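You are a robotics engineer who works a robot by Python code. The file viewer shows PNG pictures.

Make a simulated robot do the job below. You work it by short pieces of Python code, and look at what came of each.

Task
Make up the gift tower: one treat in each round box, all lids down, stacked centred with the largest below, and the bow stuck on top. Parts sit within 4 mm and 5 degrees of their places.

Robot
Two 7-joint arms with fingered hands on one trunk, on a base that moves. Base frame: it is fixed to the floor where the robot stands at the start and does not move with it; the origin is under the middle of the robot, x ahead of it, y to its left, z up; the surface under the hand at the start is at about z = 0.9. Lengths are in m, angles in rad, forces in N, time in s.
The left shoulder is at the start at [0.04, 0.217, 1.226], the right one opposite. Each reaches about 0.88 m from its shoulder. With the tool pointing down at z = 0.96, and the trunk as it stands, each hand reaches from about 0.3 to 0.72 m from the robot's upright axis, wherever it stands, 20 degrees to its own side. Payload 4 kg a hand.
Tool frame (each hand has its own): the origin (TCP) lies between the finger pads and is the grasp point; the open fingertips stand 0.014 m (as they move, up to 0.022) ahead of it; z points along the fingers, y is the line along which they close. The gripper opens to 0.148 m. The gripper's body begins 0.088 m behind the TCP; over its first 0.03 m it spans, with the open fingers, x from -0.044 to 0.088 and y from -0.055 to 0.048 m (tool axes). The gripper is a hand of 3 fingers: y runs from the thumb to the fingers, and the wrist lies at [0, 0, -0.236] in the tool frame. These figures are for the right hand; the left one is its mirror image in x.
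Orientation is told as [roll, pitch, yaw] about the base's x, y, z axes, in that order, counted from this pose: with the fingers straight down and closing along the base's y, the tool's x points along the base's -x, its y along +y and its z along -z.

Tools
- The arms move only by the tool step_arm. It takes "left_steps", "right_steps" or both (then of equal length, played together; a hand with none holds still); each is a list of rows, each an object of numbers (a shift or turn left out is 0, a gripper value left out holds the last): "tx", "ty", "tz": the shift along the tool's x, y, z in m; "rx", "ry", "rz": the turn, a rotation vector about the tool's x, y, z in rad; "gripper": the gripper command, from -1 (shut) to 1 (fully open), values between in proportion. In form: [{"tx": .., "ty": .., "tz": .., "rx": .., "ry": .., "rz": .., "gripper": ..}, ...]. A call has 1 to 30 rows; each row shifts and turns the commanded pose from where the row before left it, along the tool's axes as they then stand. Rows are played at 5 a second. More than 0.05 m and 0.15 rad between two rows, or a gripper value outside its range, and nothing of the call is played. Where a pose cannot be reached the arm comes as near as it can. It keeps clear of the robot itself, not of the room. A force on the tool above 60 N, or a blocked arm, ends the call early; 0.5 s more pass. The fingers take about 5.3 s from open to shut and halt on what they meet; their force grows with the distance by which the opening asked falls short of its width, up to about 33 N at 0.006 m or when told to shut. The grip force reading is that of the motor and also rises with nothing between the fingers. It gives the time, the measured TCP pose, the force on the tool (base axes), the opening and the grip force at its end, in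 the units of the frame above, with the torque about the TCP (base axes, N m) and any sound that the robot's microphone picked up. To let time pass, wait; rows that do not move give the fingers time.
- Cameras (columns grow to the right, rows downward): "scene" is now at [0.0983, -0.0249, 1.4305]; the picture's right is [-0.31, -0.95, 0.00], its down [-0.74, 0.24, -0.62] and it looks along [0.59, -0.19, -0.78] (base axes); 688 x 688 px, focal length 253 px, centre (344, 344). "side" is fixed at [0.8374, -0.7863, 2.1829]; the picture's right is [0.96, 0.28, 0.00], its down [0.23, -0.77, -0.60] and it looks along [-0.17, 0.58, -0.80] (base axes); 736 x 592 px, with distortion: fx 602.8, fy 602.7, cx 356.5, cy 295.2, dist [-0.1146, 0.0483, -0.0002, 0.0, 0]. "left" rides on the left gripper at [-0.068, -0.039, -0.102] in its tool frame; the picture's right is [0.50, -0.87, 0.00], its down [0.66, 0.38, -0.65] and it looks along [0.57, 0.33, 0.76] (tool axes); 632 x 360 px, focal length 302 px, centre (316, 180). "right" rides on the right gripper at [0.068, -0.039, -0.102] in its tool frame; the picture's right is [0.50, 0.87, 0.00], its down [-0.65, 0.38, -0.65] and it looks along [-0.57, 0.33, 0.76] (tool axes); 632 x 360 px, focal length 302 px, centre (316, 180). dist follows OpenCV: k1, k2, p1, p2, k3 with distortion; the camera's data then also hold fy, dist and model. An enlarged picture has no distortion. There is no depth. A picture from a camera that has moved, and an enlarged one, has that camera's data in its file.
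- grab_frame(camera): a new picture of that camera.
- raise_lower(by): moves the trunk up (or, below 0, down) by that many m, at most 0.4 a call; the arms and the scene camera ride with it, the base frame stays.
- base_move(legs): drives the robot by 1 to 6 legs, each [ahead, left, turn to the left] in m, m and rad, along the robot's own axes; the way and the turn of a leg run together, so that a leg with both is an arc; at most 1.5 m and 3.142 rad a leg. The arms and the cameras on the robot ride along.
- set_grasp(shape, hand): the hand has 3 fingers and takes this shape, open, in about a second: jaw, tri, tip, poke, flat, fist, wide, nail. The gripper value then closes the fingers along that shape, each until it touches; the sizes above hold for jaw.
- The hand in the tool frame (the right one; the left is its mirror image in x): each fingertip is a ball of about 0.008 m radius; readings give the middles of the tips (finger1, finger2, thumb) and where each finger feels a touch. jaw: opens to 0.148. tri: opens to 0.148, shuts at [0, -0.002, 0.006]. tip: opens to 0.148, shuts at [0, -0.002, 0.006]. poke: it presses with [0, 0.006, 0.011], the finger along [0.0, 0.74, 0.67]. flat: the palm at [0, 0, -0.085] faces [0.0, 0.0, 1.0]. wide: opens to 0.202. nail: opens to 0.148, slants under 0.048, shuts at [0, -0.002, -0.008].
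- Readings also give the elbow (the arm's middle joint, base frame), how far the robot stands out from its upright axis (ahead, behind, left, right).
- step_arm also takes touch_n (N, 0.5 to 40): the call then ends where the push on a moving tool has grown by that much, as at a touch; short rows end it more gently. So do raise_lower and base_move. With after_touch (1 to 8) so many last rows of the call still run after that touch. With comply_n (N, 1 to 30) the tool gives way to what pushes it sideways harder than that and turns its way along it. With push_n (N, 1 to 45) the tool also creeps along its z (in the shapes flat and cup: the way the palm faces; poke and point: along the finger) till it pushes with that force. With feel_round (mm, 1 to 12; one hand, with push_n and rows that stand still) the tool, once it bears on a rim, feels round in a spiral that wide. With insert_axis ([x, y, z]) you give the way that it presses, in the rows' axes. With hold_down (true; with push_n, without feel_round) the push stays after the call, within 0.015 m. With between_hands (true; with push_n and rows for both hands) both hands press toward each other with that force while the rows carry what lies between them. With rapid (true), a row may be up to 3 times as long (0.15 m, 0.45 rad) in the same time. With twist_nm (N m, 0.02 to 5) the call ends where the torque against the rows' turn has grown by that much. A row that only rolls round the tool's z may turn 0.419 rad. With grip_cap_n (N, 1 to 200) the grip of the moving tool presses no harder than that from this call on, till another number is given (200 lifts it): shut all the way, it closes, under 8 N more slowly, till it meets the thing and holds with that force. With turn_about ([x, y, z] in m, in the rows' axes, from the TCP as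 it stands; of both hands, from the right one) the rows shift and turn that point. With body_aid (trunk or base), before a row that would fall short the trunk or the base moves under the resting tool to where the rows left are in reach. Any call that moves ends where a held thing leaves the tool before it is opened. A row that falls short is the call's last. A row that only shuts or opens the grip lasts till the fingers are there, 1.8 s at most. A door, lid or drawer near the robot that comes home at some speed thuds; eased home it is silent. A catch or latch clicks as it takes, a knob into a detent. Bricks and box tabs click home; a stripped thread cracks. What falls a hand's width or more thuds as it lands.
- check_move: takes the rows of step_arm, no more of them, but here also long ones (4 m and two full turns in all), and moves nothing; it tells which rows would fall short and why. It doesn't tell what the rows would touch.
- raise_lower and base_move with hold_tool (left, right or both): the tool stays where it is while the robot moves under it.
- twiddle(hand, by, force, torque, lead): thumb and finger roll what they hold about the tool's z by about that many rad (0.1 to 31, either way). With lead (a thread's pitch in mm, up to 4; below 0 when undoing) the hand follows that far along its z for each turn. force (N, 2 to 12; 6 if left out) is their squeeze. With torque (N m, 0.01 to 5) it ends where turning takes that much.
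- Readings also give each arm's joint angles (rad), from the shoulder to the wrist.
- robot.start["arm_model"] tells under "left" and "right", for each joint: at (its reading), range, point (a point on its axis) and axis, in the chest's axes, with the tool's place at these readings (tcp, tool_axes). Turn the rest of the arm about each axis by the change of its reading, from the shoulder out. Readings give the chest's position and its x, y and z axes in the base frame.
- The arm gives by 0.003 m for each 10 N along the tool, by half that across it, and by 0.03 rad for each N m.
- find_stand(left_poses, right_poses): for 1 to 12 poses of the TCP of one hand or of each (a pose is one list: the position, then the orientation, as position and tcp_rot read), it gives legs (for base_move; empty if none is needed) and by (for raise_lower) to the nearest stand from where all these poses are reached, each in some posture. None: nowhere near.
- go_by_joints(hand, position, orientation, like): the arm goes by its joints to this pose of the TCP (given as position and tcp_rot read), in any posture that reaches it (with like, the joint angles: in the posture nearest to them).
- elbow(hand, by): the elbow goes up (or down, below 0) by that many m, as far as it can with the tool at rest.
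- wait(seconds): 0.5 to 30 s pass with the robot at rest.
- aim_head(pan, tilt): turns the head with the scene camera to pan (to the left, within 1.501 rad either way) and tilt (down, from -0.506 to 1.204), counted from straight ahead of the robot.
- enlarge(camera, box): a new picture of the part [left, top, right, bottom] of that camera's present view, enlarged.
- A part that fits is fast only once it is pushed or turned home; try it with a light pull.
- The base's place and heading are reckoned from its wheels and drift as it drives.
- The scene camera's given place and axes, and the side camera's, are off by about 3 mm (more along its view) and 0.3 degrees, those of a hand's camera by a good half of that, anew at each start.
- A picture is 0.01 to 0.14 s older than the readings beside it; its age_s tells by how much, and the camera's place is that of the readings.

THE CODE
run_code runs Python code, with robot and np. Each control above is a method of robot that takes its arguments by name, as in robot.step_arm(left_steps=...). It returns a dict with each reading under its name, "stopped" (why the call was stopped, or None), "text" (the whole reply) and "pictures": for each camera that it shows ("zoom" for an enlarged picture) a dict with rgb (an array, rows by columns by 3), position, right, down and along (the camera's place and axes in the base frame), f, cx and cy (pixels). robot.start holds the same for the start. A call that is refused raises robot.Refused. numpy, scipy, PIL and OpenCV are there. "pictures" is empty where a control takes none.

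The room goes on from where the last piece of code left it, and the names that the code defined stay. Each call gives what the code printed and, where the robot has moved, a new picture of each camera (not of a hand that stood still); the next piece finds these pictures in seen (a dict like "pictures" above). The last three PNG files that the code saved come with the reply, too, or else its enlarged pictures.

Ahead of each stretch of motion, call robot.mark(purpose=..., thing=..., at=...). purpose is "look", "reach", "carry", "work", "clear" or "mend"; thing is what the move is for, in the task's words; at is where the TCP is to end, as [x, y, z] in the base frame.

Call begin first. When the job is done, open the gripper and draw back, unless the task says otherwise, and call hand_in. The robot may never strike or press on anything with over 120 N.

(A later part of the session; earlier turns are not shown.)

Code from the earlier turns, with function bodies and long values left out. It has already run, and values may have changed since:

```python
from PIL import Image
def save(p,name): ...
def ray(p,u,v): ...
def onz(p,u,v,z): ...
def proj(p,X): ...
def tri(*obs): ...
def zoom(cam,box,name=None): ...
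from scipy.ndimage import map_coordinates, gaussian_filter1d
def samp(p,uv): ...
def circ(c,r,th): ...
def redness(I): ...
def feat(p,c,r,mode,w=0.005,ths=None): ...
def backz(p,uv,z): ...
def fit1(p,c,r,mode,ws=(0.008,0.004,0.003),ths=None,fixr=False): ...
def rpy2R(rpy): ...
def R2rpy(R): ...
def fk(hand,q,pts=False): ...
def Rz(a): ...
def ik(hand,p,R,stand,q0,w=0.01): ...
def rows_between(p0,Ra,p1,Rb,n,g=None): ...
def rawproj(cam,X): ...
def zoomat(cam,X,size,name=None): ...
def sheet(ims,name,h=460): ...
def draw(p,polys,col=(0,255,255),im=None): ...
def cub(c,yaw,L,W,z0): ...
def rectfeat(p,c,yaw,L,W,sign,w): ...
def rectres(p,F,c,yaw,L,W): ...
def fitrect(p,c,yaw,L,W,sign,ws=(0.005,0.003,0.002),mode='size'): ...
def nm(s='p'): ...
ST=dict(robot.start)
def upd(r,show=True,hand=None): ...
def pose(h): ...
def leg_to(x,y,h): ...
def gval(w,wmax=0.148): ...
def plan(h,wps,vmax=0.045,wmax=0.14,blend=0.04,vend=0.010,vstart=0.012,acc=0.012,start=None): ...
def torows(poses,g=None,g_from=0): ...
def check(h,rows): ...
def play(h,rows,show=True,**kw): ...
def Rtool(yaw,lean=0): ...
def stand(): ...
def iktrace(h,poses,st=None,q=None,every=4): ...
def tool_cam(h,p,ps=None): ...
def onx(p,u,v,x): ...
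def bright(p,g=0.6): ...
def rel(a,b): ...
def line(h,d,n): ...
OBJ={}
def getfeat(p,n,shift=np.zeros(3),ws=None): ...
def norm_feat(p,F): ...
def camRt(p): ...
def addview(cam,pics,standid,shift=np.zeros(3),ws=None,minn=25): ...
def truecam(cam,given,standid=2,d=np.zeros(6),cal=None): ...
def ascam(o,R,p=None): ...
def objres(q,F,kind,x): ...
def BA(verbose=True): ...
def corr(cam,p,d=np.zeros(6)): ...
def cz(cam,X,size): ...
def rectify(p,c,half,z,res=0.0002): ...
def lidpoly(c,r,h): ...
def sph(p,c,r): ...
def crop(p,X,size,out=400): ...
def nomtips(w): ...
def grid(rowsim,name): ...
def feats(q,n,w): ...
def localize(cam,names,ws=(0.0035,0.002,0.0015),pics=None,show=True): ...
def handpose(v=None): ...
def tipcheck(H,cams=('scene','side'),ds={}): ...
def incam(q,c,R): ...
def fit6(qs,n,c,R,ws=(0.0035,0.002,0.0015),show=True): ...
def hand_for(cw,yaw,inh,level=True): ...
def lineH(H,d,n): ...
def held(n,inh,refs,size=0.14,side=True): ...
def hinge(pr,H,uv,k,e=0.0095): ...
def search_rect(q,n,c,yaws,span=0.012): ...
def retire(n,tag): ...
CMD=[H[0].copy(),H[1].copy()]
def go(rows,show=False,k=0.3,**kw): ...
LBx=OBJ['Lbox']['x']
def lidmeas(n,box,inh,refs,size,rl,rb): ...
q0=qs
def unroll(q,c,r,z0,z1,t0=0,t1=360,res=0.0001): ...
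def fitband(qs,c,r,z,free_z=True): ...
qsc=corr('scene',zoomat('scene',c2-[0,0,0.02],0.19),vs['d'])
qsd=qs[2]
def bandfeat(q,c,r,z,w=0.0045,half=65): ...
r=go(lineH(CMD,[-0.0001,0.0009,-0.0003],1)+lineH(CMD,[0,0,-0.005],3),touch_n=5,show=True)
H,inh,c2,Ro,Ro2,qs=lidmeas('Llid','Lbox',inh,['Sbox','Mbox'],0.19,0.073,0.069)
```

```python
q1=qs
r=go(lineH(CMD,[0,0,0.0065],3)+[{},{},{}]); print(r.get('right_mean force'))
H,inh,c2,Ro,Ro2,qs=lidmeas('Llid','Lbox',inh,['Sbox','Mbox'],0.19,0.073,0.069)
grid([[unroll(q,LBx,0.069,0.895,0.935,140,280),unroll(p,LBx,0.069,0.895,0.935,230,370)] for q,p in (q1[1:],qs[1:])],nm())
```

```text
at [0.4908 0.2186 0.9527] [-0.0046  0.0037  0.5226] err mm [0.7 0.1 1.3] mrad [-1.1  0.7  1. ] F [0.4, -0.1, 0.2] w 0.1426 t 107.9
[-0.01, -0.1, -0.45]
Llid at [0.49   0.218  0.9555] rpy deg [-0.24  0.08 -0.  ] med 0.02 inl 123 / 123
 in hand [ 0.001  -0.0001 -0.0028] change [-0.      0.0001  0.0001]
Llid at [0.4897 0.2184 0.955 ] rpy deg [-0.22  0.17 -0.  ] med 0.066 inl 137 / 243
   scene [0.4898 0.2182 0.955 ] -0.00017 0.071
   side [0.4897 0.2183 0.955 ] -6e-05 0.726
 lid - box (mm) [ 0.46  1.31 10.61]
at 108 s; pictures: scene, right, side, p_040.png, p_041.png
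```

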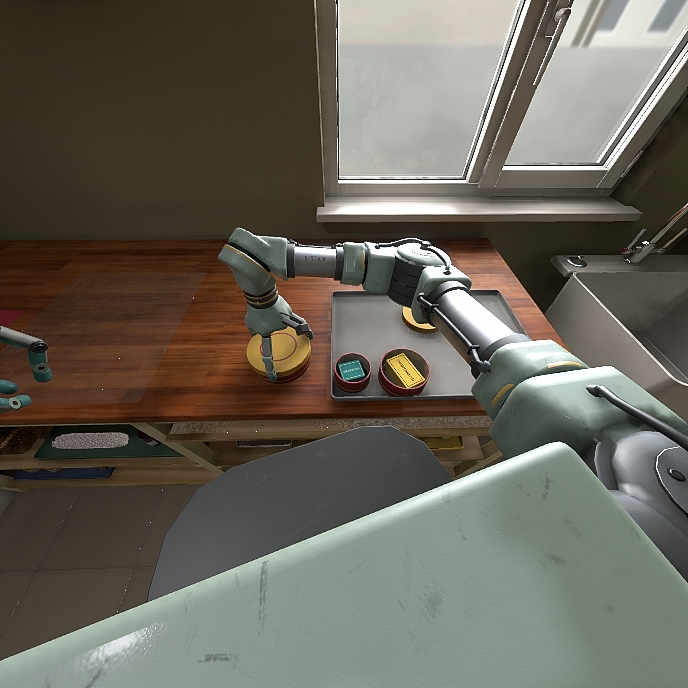

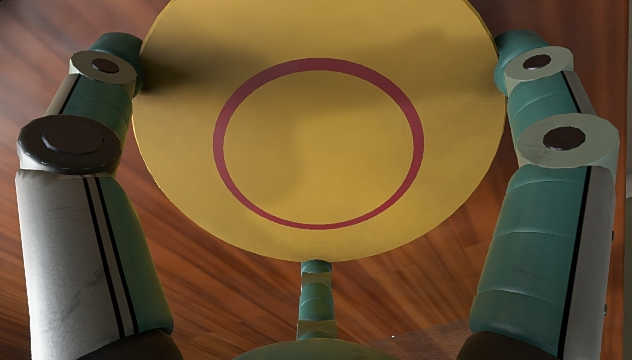

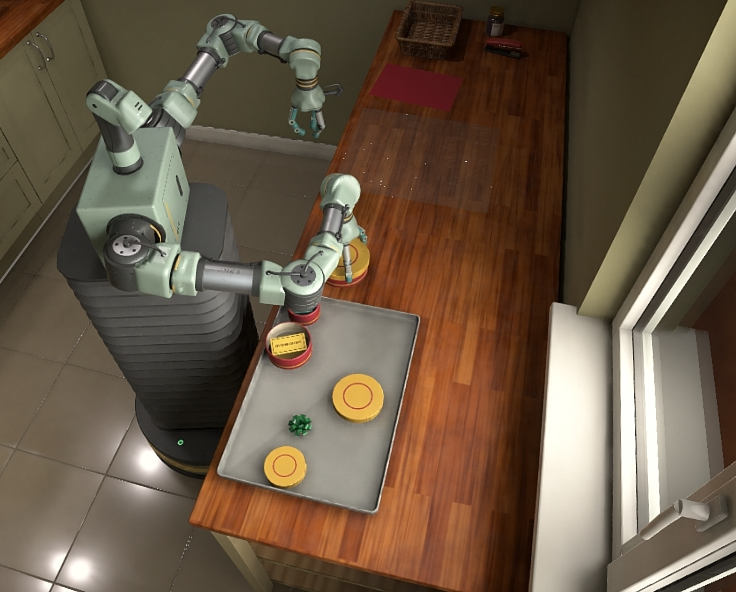

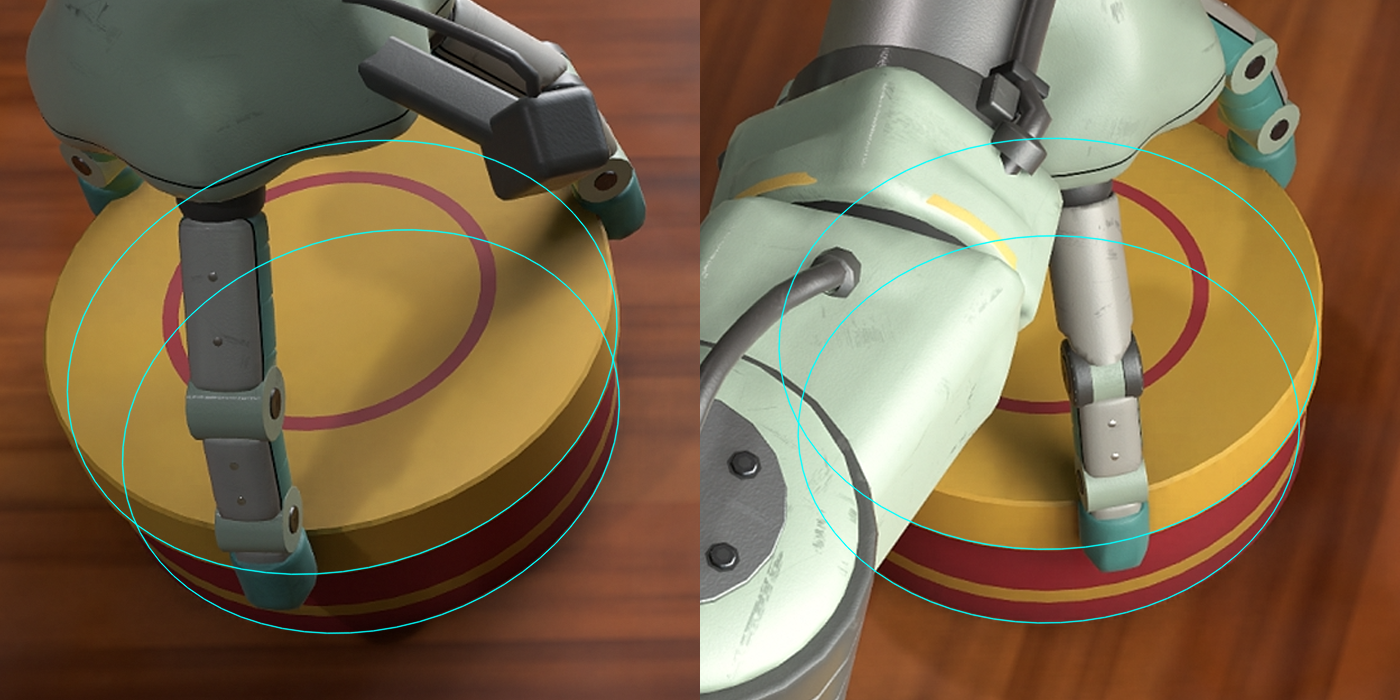

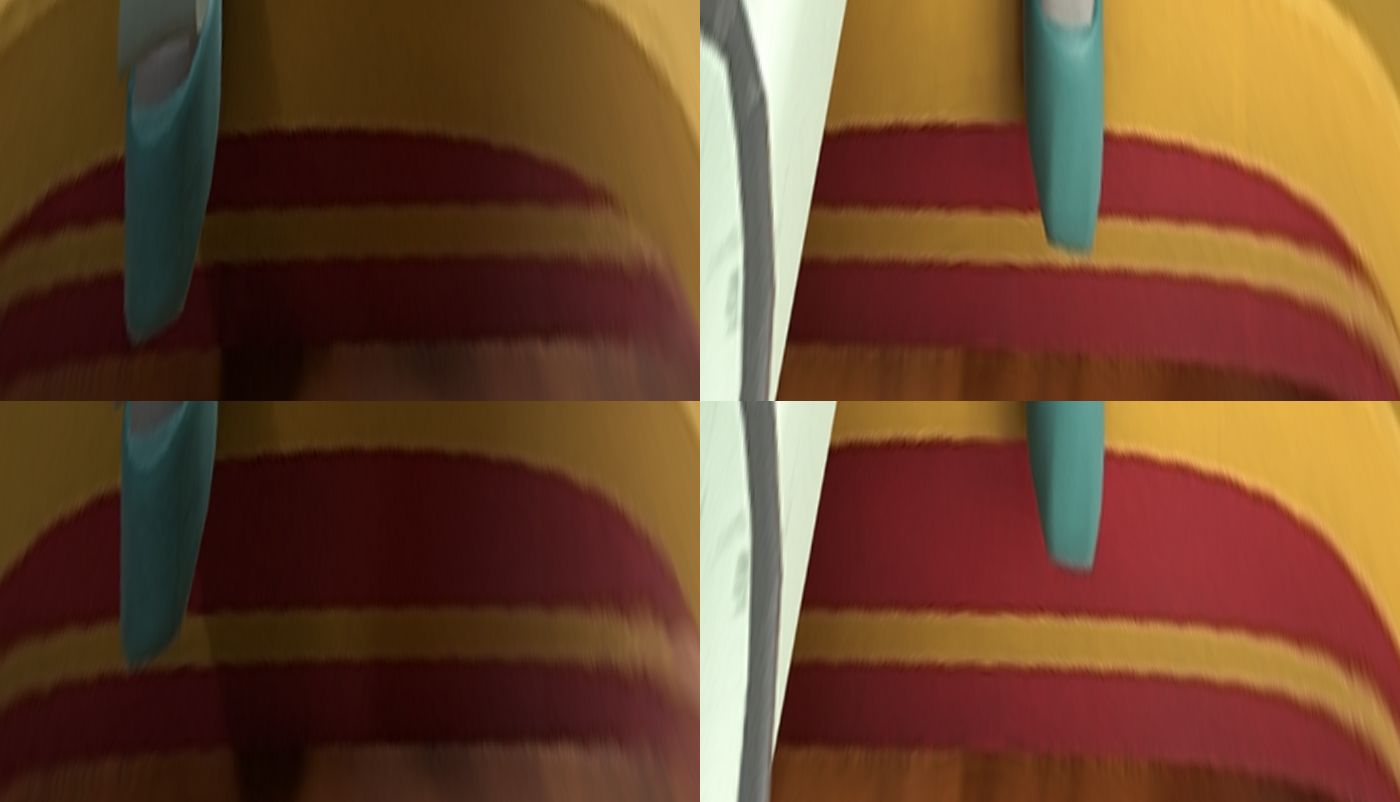

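```python
OBJ['Lbox']['x'][:2]=[0.4898,0.2181]; LBx=OBJ['Lbox']['x']
robot.mark(purpose='work',thing='large lid',at=[0.4906,0.2186,0.944])
r=go(lineH(CMD,[0,0,0.021],3)+[{}]+lineH(CMD,[0,0,-0.009],3),grip_cap_n=24)
H,inh,c2,Ro,Ro2,qs=lidmeas('Llid','Lbox',inh,['Sbox','Mbox'],0.19,0.073,0.069)
print('band',fitband(qs[1:],LBx,0.069,0.9078))
```

```text
at [0.4894 0.2182 0.9628] [-0.0039  0.0049  0.5228] err mm [-0.8 -0.3 -0.9] mrad [-0.7  1.9  0.9] F [0.2, -0.2, 0.0] w 0.1428 t 109.7
Llid at [0.4885 0.2176 0.9654] rpy deg [-0.02  0.34 -0.  ] med 0.018 inl 123 / 123
 in hand [ 0.0011 -0.0001 -0.0026] change [ 0.0001 -0.      0.0003]
Llid at [0.4888 0.2181 0.9665] rpy deg [ 0.01  0.31 -0.  ] med 0.07 inl 138 / 242
   scene [0.4889 0.2178 0.9665] -0.00032 0.108
   side [0.4888 0.218  0.9665] 4e-05 0.985
 lid - box (mm) [-0.97  0.02 22.02]
band (array([0.4898, 0.218 , 0.9076]), [80, 67], np.float64(0.133))
at 110 s; pictures: scene, right, side, p_042.png
```

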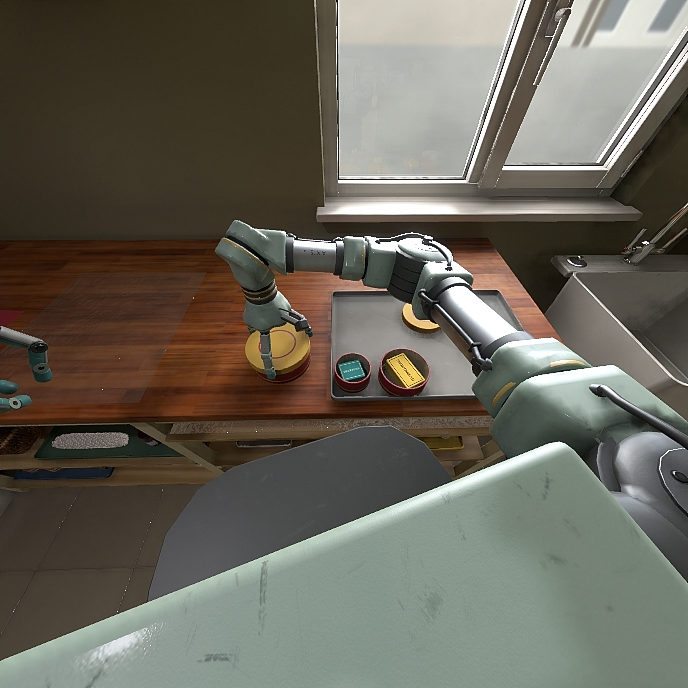

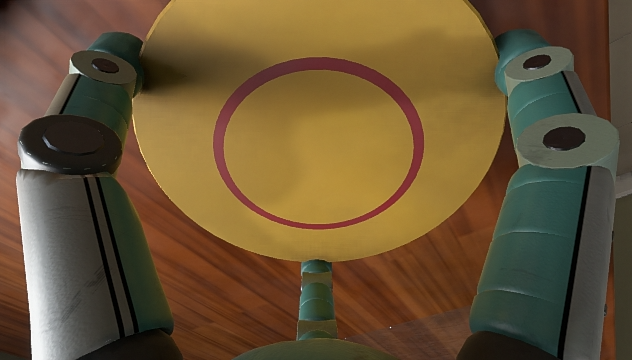

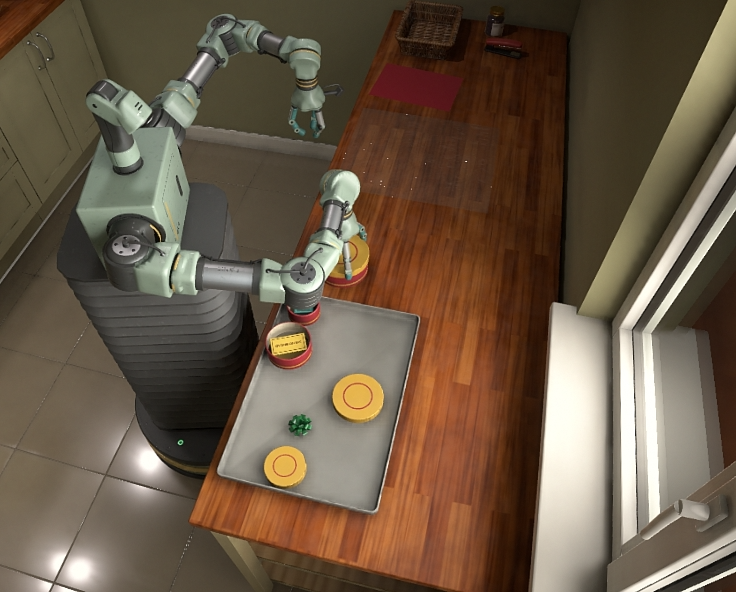

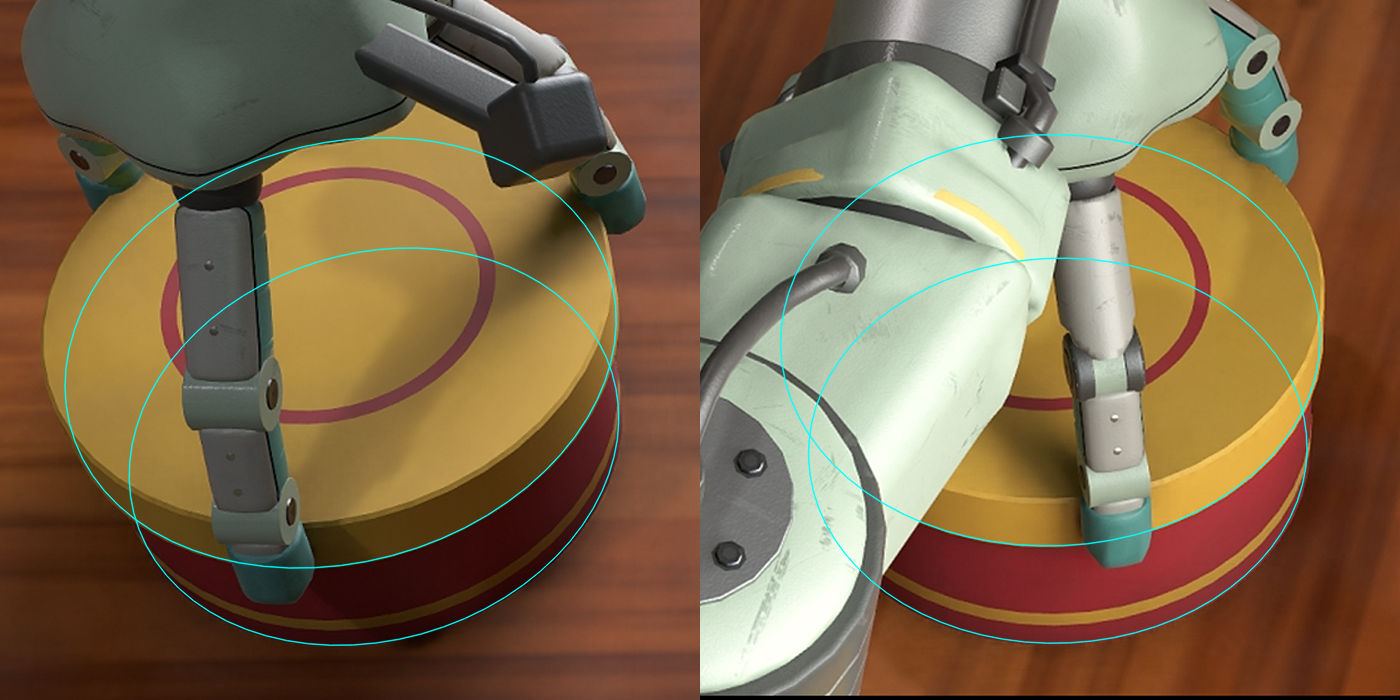

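```python
r=go(lineH(CMD,[0.0006,0,-0.0004],1)+lineH(CMD,[0,0,-0.0046],2)+lineH(CMD,[0,0,-0.018],5),touch_n=3,grip_cap_n=30)
H,inh,c2,Ro,Ro2,qs=lidmeas('Llid','Lbox',inh,['Sbox','Mbox'],0.19,0.073,0.069)
zfree=CMD[0][2]
if c2[2]<0.949:
    for F,n in((16,5),(30,6)):
        r=go([{} for _ in range(n)],push_n=F,k=0); print([l for l in r['text'].split('\n') if not l.startswith(('left','right_','robot x','chest','head','trunk','stands','t:'))])
        H,inh,c2,Ro,Ro2,qs=lidmeas('Llid','Lbox',inh,['Sbox','Mbox'],0.19,0.073,0.069)
        print('band',fitband(qs[1:],LBx,0.069,0.9078))
```

```text
STOPPED stopped in row 8 (right hand): the force on the tool changed by as much as was asked; the commanded pose now lies on the row's line, as far along as the tool got
at [0.49   0.2202 0.9446] [-0.0058  0.0031  0.5225] err mm [-0.6  1.8  0. ] mrad [-1.3 -1.2  0.4] F [-1.0, 0.4, 0.3] w 0.1428 t 112.0
Llid at [0.489  0.2198 0.9472] rpy deg [ 0.    0.12 -0.  ] med 0.022 inl 123 / 123
 in hand [ 0.0011  0.0001 -0.0026] change [-0.      0.0003 -0.0001]
Llid at [0.4896 0.2191 0.9479] rpy deg [ 0.02  0.08 -0.  ] med 0.073 inl 144 / 242
   scene [0.4897 0.2189 0.9479] -9e-05 0.065
   side [0.4895 0.2191 0.9479] 0.0001 0.471
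 lid - box (mm) [-0.17  0.97  3.44]
at [0.4899 0.2198 0.9431] [-0.0027 -0.0031  0.5216] err mm [-0.5  0.8  0. ] mrad [ 4.9 -4.7 -0.7] F [-0.4, -1.8, 15.0] w 0.1427 t 113.2
["right joints allow a turn about the tool's z of: [1.222, -5.236]"]
Llid at [0.4889 0.2193 0.9467] rpy deg [ 0.14 -0.01  0.  ] med 0.023 inl 123 / 123
 in hand [ 0.0011  0.0001 -0.0036] change [ 0.     -0.0001 -0.001 ]
Llid at [0.4896 0.2191 0.9477] rpy deg [ 0.06 -0.07 -0.  ] med 0.064 inl 140 / 243
   scene [0.4896 0.219  0.9477] -3e-05 0.073
   side [0.4896 0.2192 0.9477] -3e-05 0.537
 lid - box (mm) [-0.23  1.03  3.26]
band (array([0.4899, 0.2184, 0.9074]), [70, 60], np.float64(0.168))
at [0.4912 0.2215 0.9406] [ 0.0014 -0.0035  0.521 ] err mm [0.8 2.6 0. ] mrad [ 8.6 -3.  -1.3] F [-0.8, -1.9, 28.6] w 0.1427 t 114.6
["right joints allow a turn about the tool's z of: [1.222, -5.236]"]
Llid at [0.4902 0.221  0.9453] rpy deg [ 0.06  0.   -0.  ] med 0.02 inl 123 / 123
 in hand [ 0.0011  0.     -0.0047] change [-0.     -0.     -0.0011]
Llid at [0.4896 0.22   0.9464] rpy deg [ 0.01 -0.08 -0.  ] med 0.063 inl 140 / 241
   scene [0.4896 0.2199 0.9464] -3e-05 0.091
   side [0.4894 0.2201 0.9464] 0.00012 1.016
 lid - box (mm) [-0.24  1.89  1.94]
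band (array([0.4898, 0.2188, 0.9073]), [70, 59], np.float64(0.162))
at 115 s; pictures: scene, right, side, p_043.png, p_044.png, p_045.png
```

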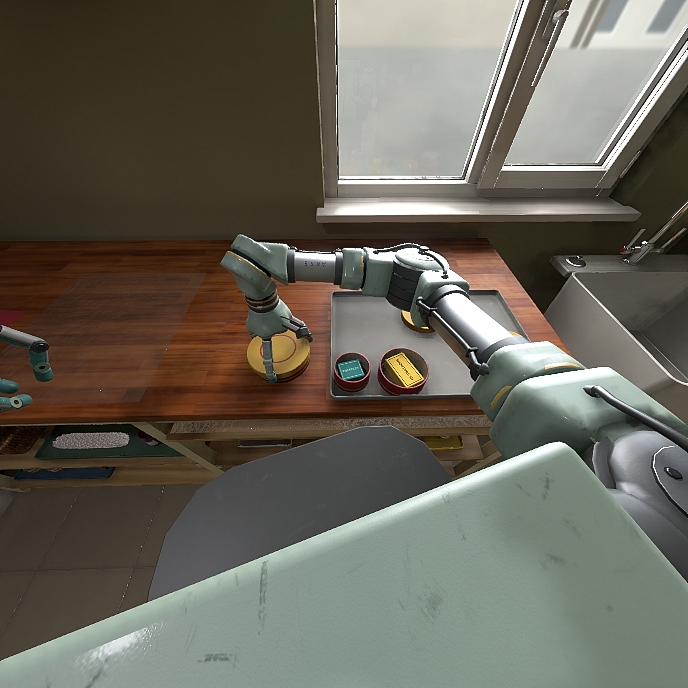

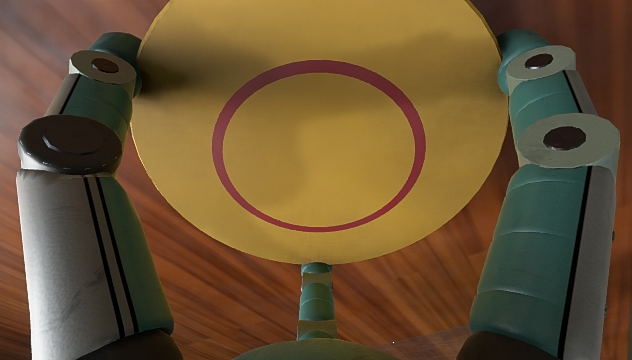

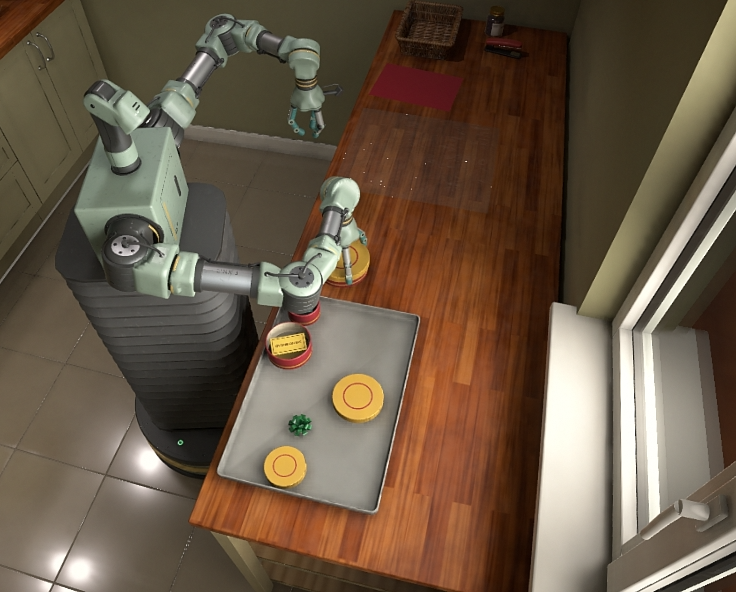

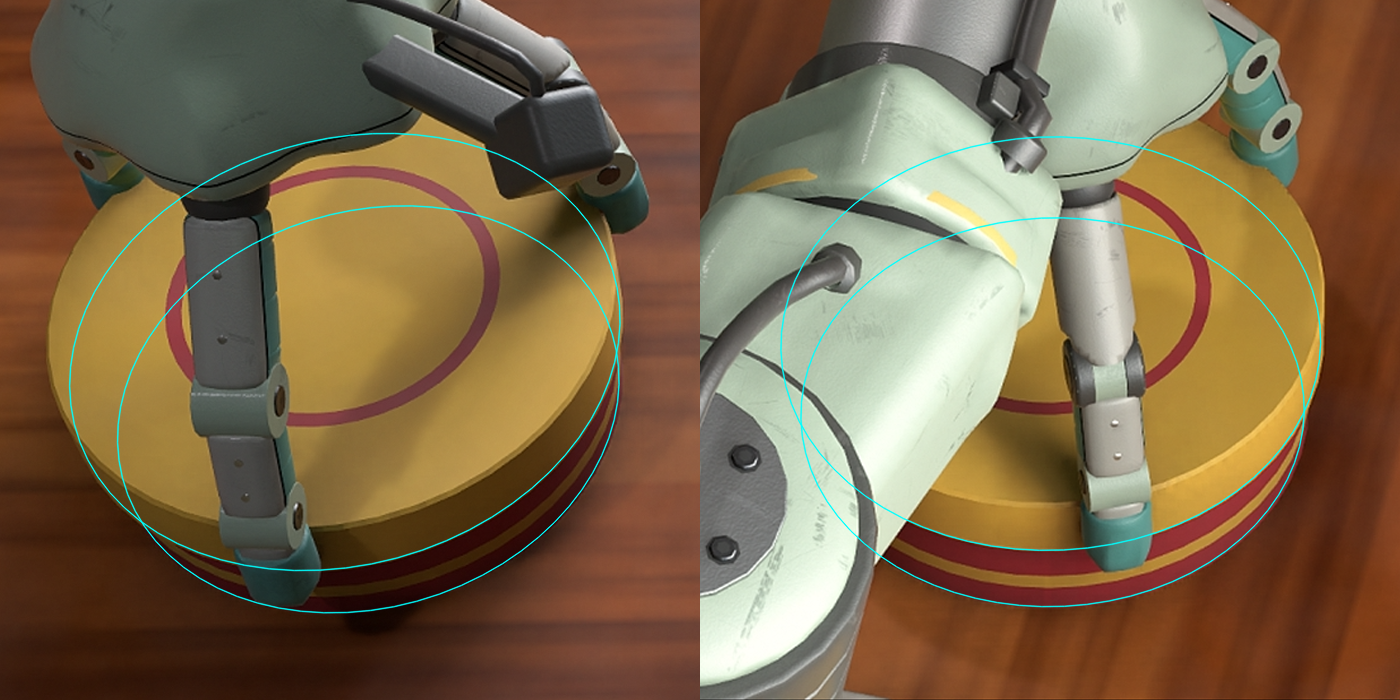

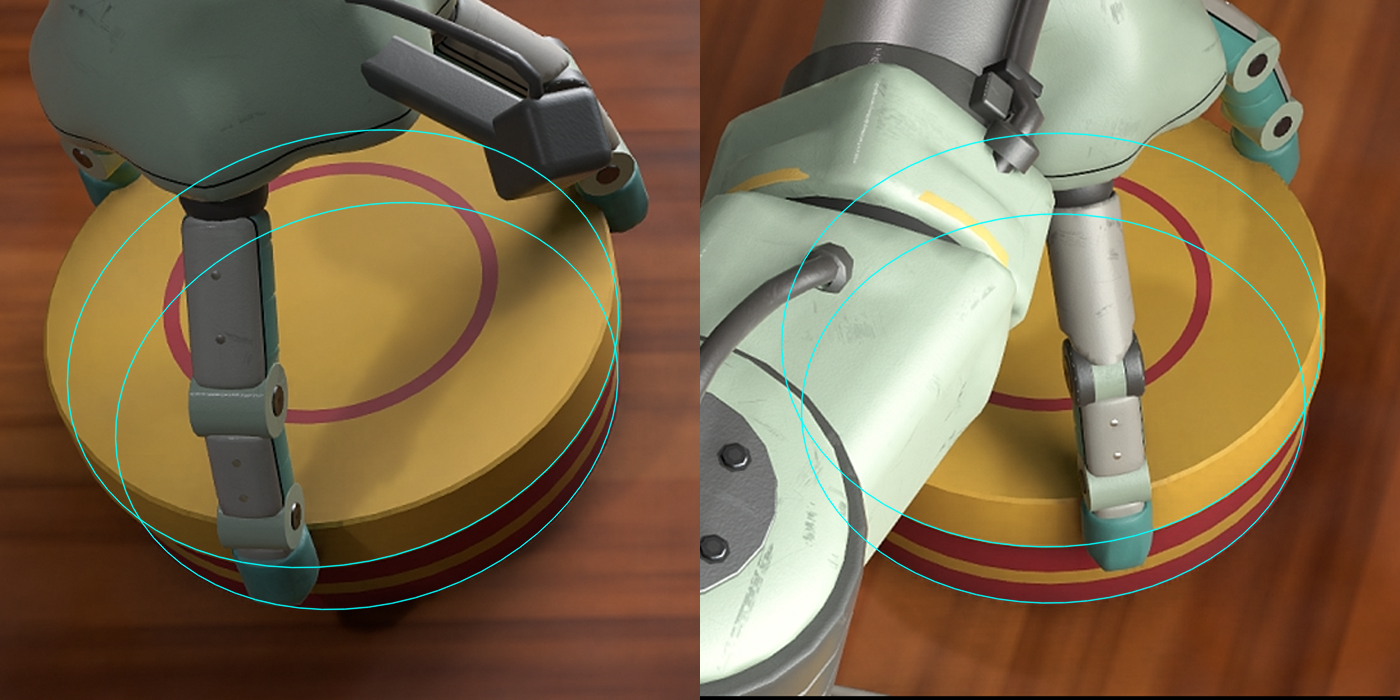

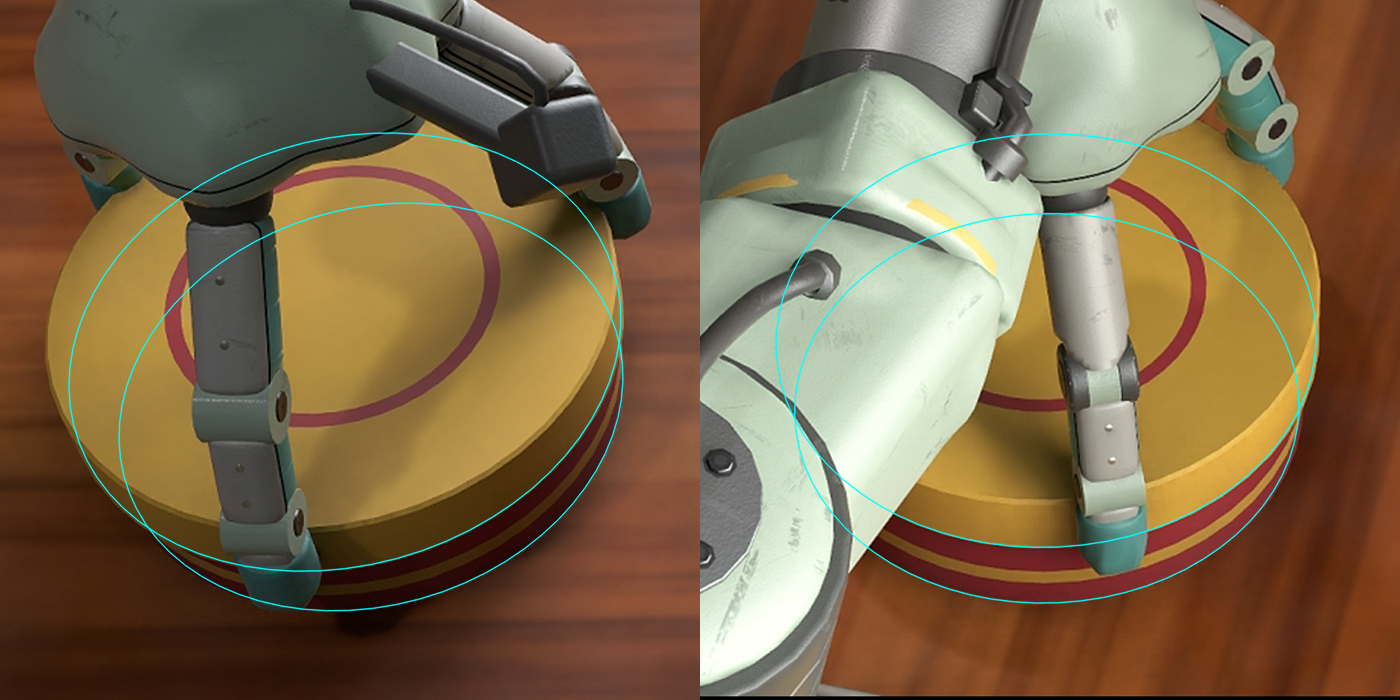

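```python
CMD[0][2]=0.9437-0.0166
r=go(lineH(CMD,[0,0,0.0145],5)+[{},{}],k=0); print(r.get('right_mean force'))
H,inh,c2,Ro,Ro2,qs=lidmeas('Llid','Lbox',inh,['Sbox','Mbox'],0.19,0.073,0.069)
print('band',fitband(qs[1:],LBx,0.069,0.9078))
```

```text
at [0.4898 0.2217 0.9436] [-0.002  -0.0023  0.5228] err mm [-0.6  2.8  2. ] mrad [ 5.1 -3.6  0.6] F [1.8, 1.6, 7.1] w 0.1427 t 116.1
[1.59, 0.36, 8.26]
Llid at [0.4891 0.2213 0.9471] rpy deg [ 0.08 -0.14 -0.  ] med 0.022 inl 123 / 123
 in hand [ 0.0008  0.     -0.0035] change [-0.0003  0.      0.0012]
Llid at [0.4893 0.2203 0.9478] rpy deg [ 0.05 -0.01  0.  ] med 0.084 inl 142 / 242
   scene [0.4893 0.2203 0.9478] -3e-05 0.068
   side [0.4891 0.2203 0.9478] 0.00013 0.914
 lid - box (mm) [-0.54  2.2   3.37]
band (array([0.4897, 0.2189, 0.9076]), [70, 58], np.float64(0.136))
at 116 s; pictures: scene, side, p_046.png
```

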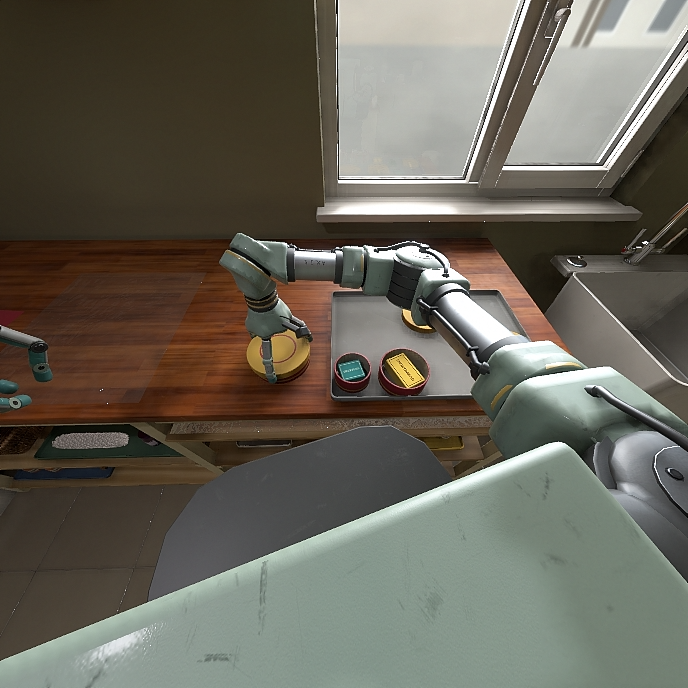

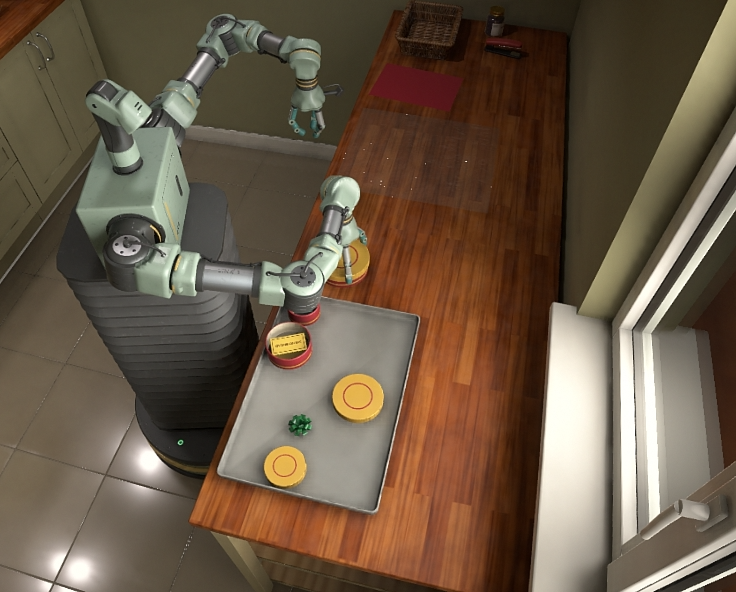

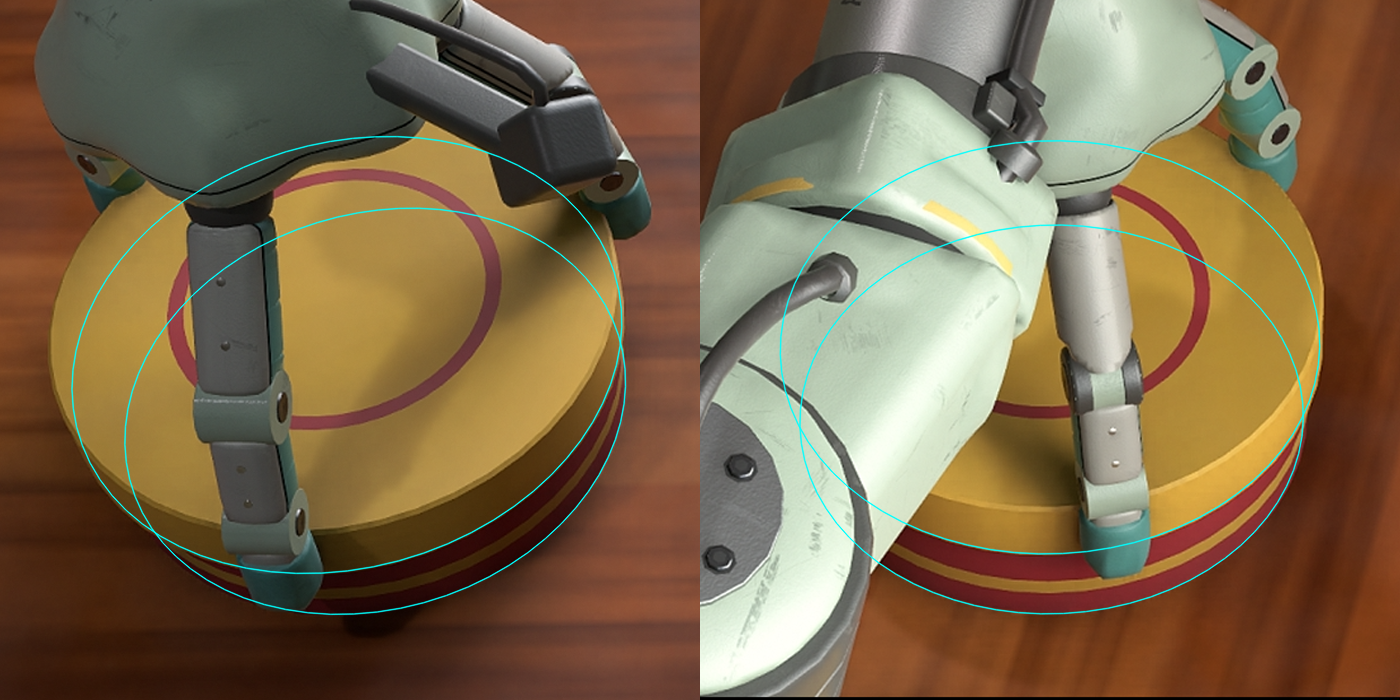

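```python
def gw(w): return gval(w,0.202)
robot.mark(purpose='clear',thing='large lid',at=[0.49,0.219,0.99])
CMD[0][2]=0.9445-0.0045
r=go(lineH(CMD,[0,-0.0005,0.004],2)+[{'gripper':gw(0.162)}],k=0.3); print(ST['right_fingertips'],r.get('right_touch'))
MB=OBJ['Mbox']['x']; Rg=Rtool(10); Pg=np.array([MB[0],MB[1],0.942])
if not r.get('right_touch'):
    robot.mark(purpose='reach',thing='medium round box',at=Pg.tolist())
    ps=plan('right',[(CMD[0]+[0,0,0.065],CMD[1]),(Pg+[0,0,0.07],Rg),(Pg+[0,0,0.03],Rg)],vmax=0.036,acc=0.008,vstart=0.008,vend=0.004,blend=[0.035,0.025],start=tuple(CMD)); print(len(ps))
    k=next(i for i,(p,_) in enumerate(ps) if p[2]>CMD[0][2]+0.035)
    r=go(torows(ps,gw(0.128),k))
    v=localize('right',['Mbox','Sbox']); H=handpose(v); print('vision',H[0],R2rpy(H[1]),Pg)
    vs=localize('scene',['Sbox','Mbox','Slid'],show=False); qsc=corr('scene',zoomat('scene',c2-[0,0,0.02],0.19),vs['d']); qsd=cz('side',c2-[0,0,0.02],0.19)
    cL,_=fit6([qsc,qsd],'Llid',c2,np.eye(3)); print('band',fitband([qsc,qsd],LBx,0.069,0.9078)); sheet([qsc,qsd],nm(),600)
```

```text
at [0.4889 0.2182 0.9451] [-0.0037  0.0049  0.5213] err mm [-1.5 -0.2  1.1] mrad [ 0.1  1.8 -1. ] F [-0.1, -0.2, -0.5] w 0.1615 t 117.8
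[[0.076, 0.0439, 0.0026], [-0.0778, 0.0443, 0.0025], [-0.0004, -0.0888, 0.0017]] None
16
at [ 0.4445 -0.0755  0.9715] [-0.0036  0.0035  0.1811] err mm [ 0.4 -0.3 -0.5] mrad [-4.1  2.8  6.6] F [-0.2, -0.1, 0.5] w 0.1266 t 121.3
  right Mbox inliers 111 / 112 med 0.068
  right Sbox inliers 95 / 120 med 0.07
 d [ 1.   0.6 -0.3 -0.7 -0.1  0.4]
vision [ 0.4441 -0.0745  0.9722] [-0.003   0.0029  0.1807] [ 0.4441 -0.0752  0.942 ]
Llid at [0.4889 0.2181 0.9477] rpy deg [ 0.03 -0.04  0.  ] med 0.045 inl 243 / 243
band (array([0.4894, 0.2185, 0.9077]), [80, 80], np.float64(0.168))
at 121 s; pictures: scene, right, side, p_047.png
```

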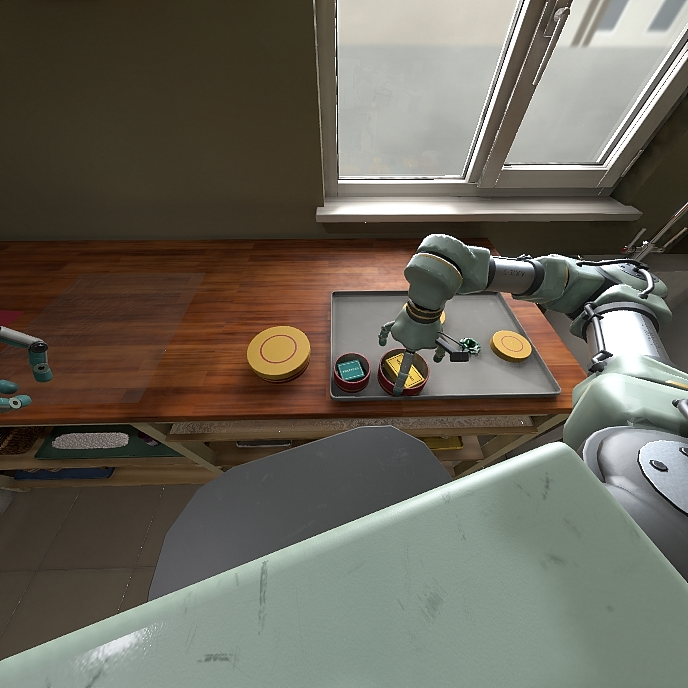

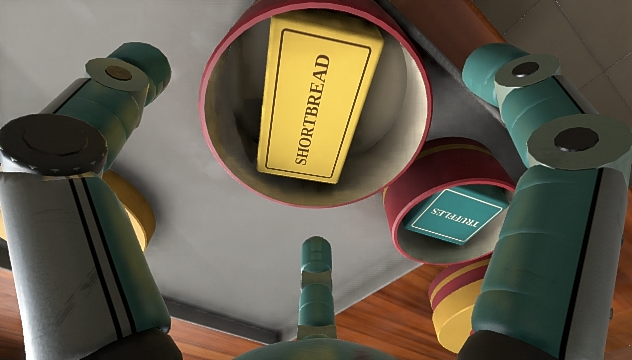

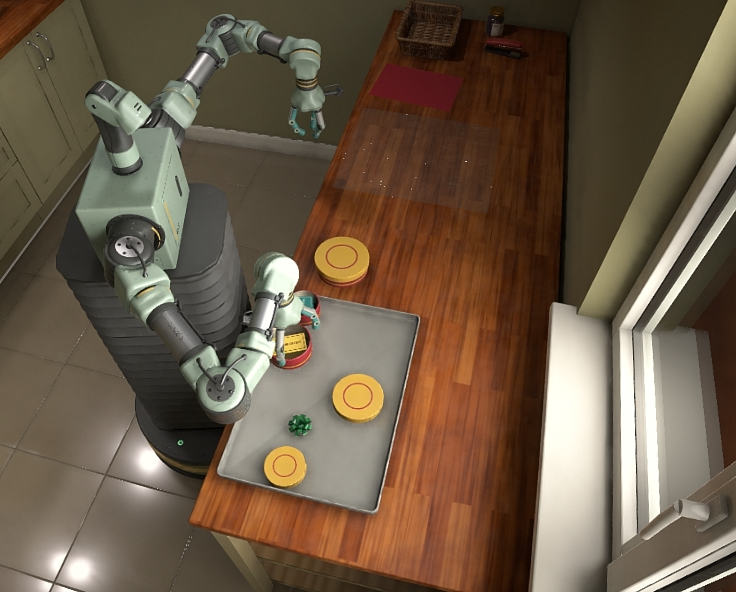

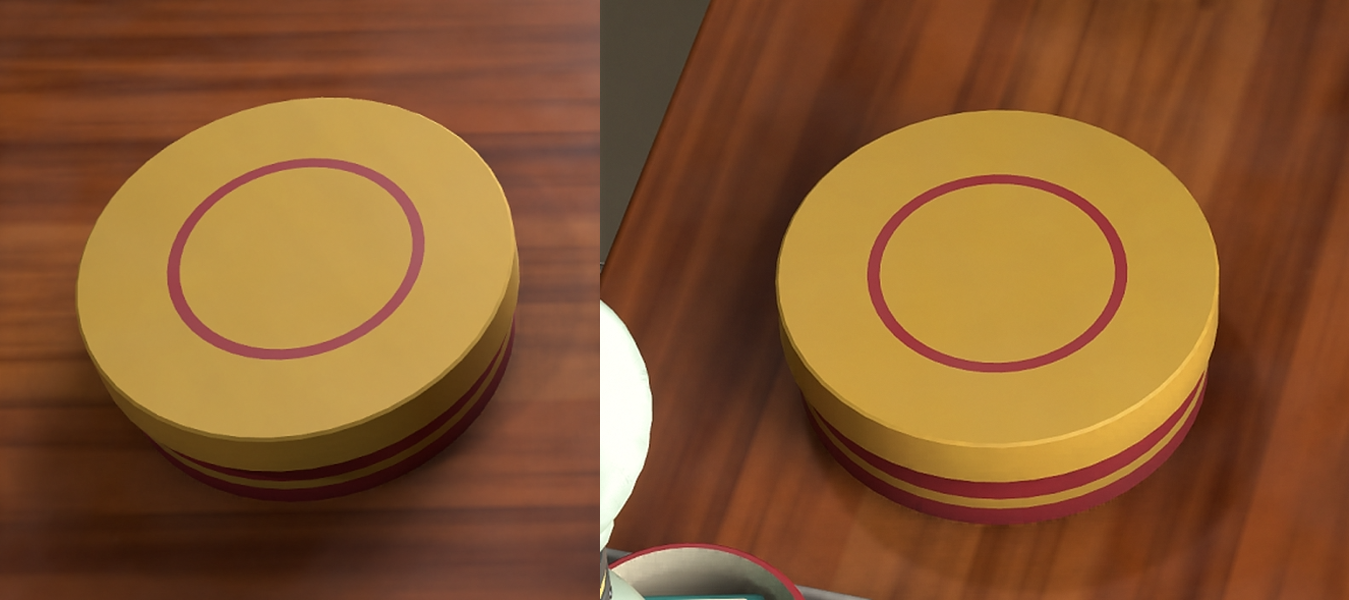

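```python
OBJ['Llid']['x'][:3]=cL; AX=np.array([0.4891,0.2183]); print(ST['right_fingertips'])
r=go(lineH(CMD,[0,-0.0003,Pg[2]-H[0][2]],6),touch_n=3)
if not r['stopped']: r=go([{'gripper':-1},{},{}],show=True,grip_cap_n=11)
H=handpose(); qr=cz('right',MB[:3],0.14)
c,Ro=fit6([qr],'Mbox',MB[:3],np.eye(3)); inh=(H[1].T@(c-H[0]),H[1].T@Ro); print(inh[0])
Image.fromarray(zoomat('scene',MB[:3],0.2)['rgb']).save(nm())
```

```text
[[0.062, 0.0371, 0.0056], [-0.0623, 0.0351, 0.0058], [-0.0001, -0.0724, 0.007]]
at [ 0.4447 -0.074   0.942 ] [-0.0026  0.0006  0.1812] err mm [0.6 1.6 0.3] mrad [-1.5 -0.7  4.7] F [0.4, -0.6, -0.1] w 0.1266 t 123.7
t: 125.7
right_position: [0.445, -0.0735, 0.9422]
right_tcp_rot: [-0.005, 0.002, 0.179]
right_wrist_force: [0.4, 0.6, -0.4]
right_mean force: [-0.13, -0.02, -0.04]
right_torque: [-0.02, 0.0, 0.01]
right_gripper_width: 0.1041
right_gripper_force: 10.6
right_shape: wide
right_fingertips: [[0.0526, 0.0302, 0.0054], [-0.0516, 0.0288, 0.0059], [-0.0004, -0.0622, 0.0062]]
right_touch: [[0.0477, 0.0272, 0.0067], [-0.0473, 0.0263, 0.0064], [0.0002, -0.0559, 0.0052]]
right_joint angles: [1.189, 0.995, -1.272, 2.339, -2.454, 2.094, 2.321]
right_elbow: [0.429, -0.3523, 1.1497]
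right joints allow a turn about the tool's z of: [1.047, -5.76]
robot x, y, heading: [0.024, 0.0368, 0.341]
chest position: [0.0298, 0.0427, 1.2244]
chest axes: [[0.9422, 0.3351, -0.0036], [-0.3351, 0.9422, -0.0003], [0.0033, 0.0015, 1.0]]
at [ 0.4448 -0.0738  0.942 ] [-0.0029  0.0003  0.1817] err mm [0.4 1.3 0.2] mrad [-1.2 -0.9  3.8] F [0.4, 0.6, -0.4] w 0.1041 t 125.7
Mbox at [ 0.4444 -0.0752  0.947 ] rpy deg [-0.58 -0.81  0.  ] med 0.068 inl 106 / 123
[ 0.0006 -0.0013 -0.005 ]
at 126 s; pictures: scene, right, side, p_048.png
```

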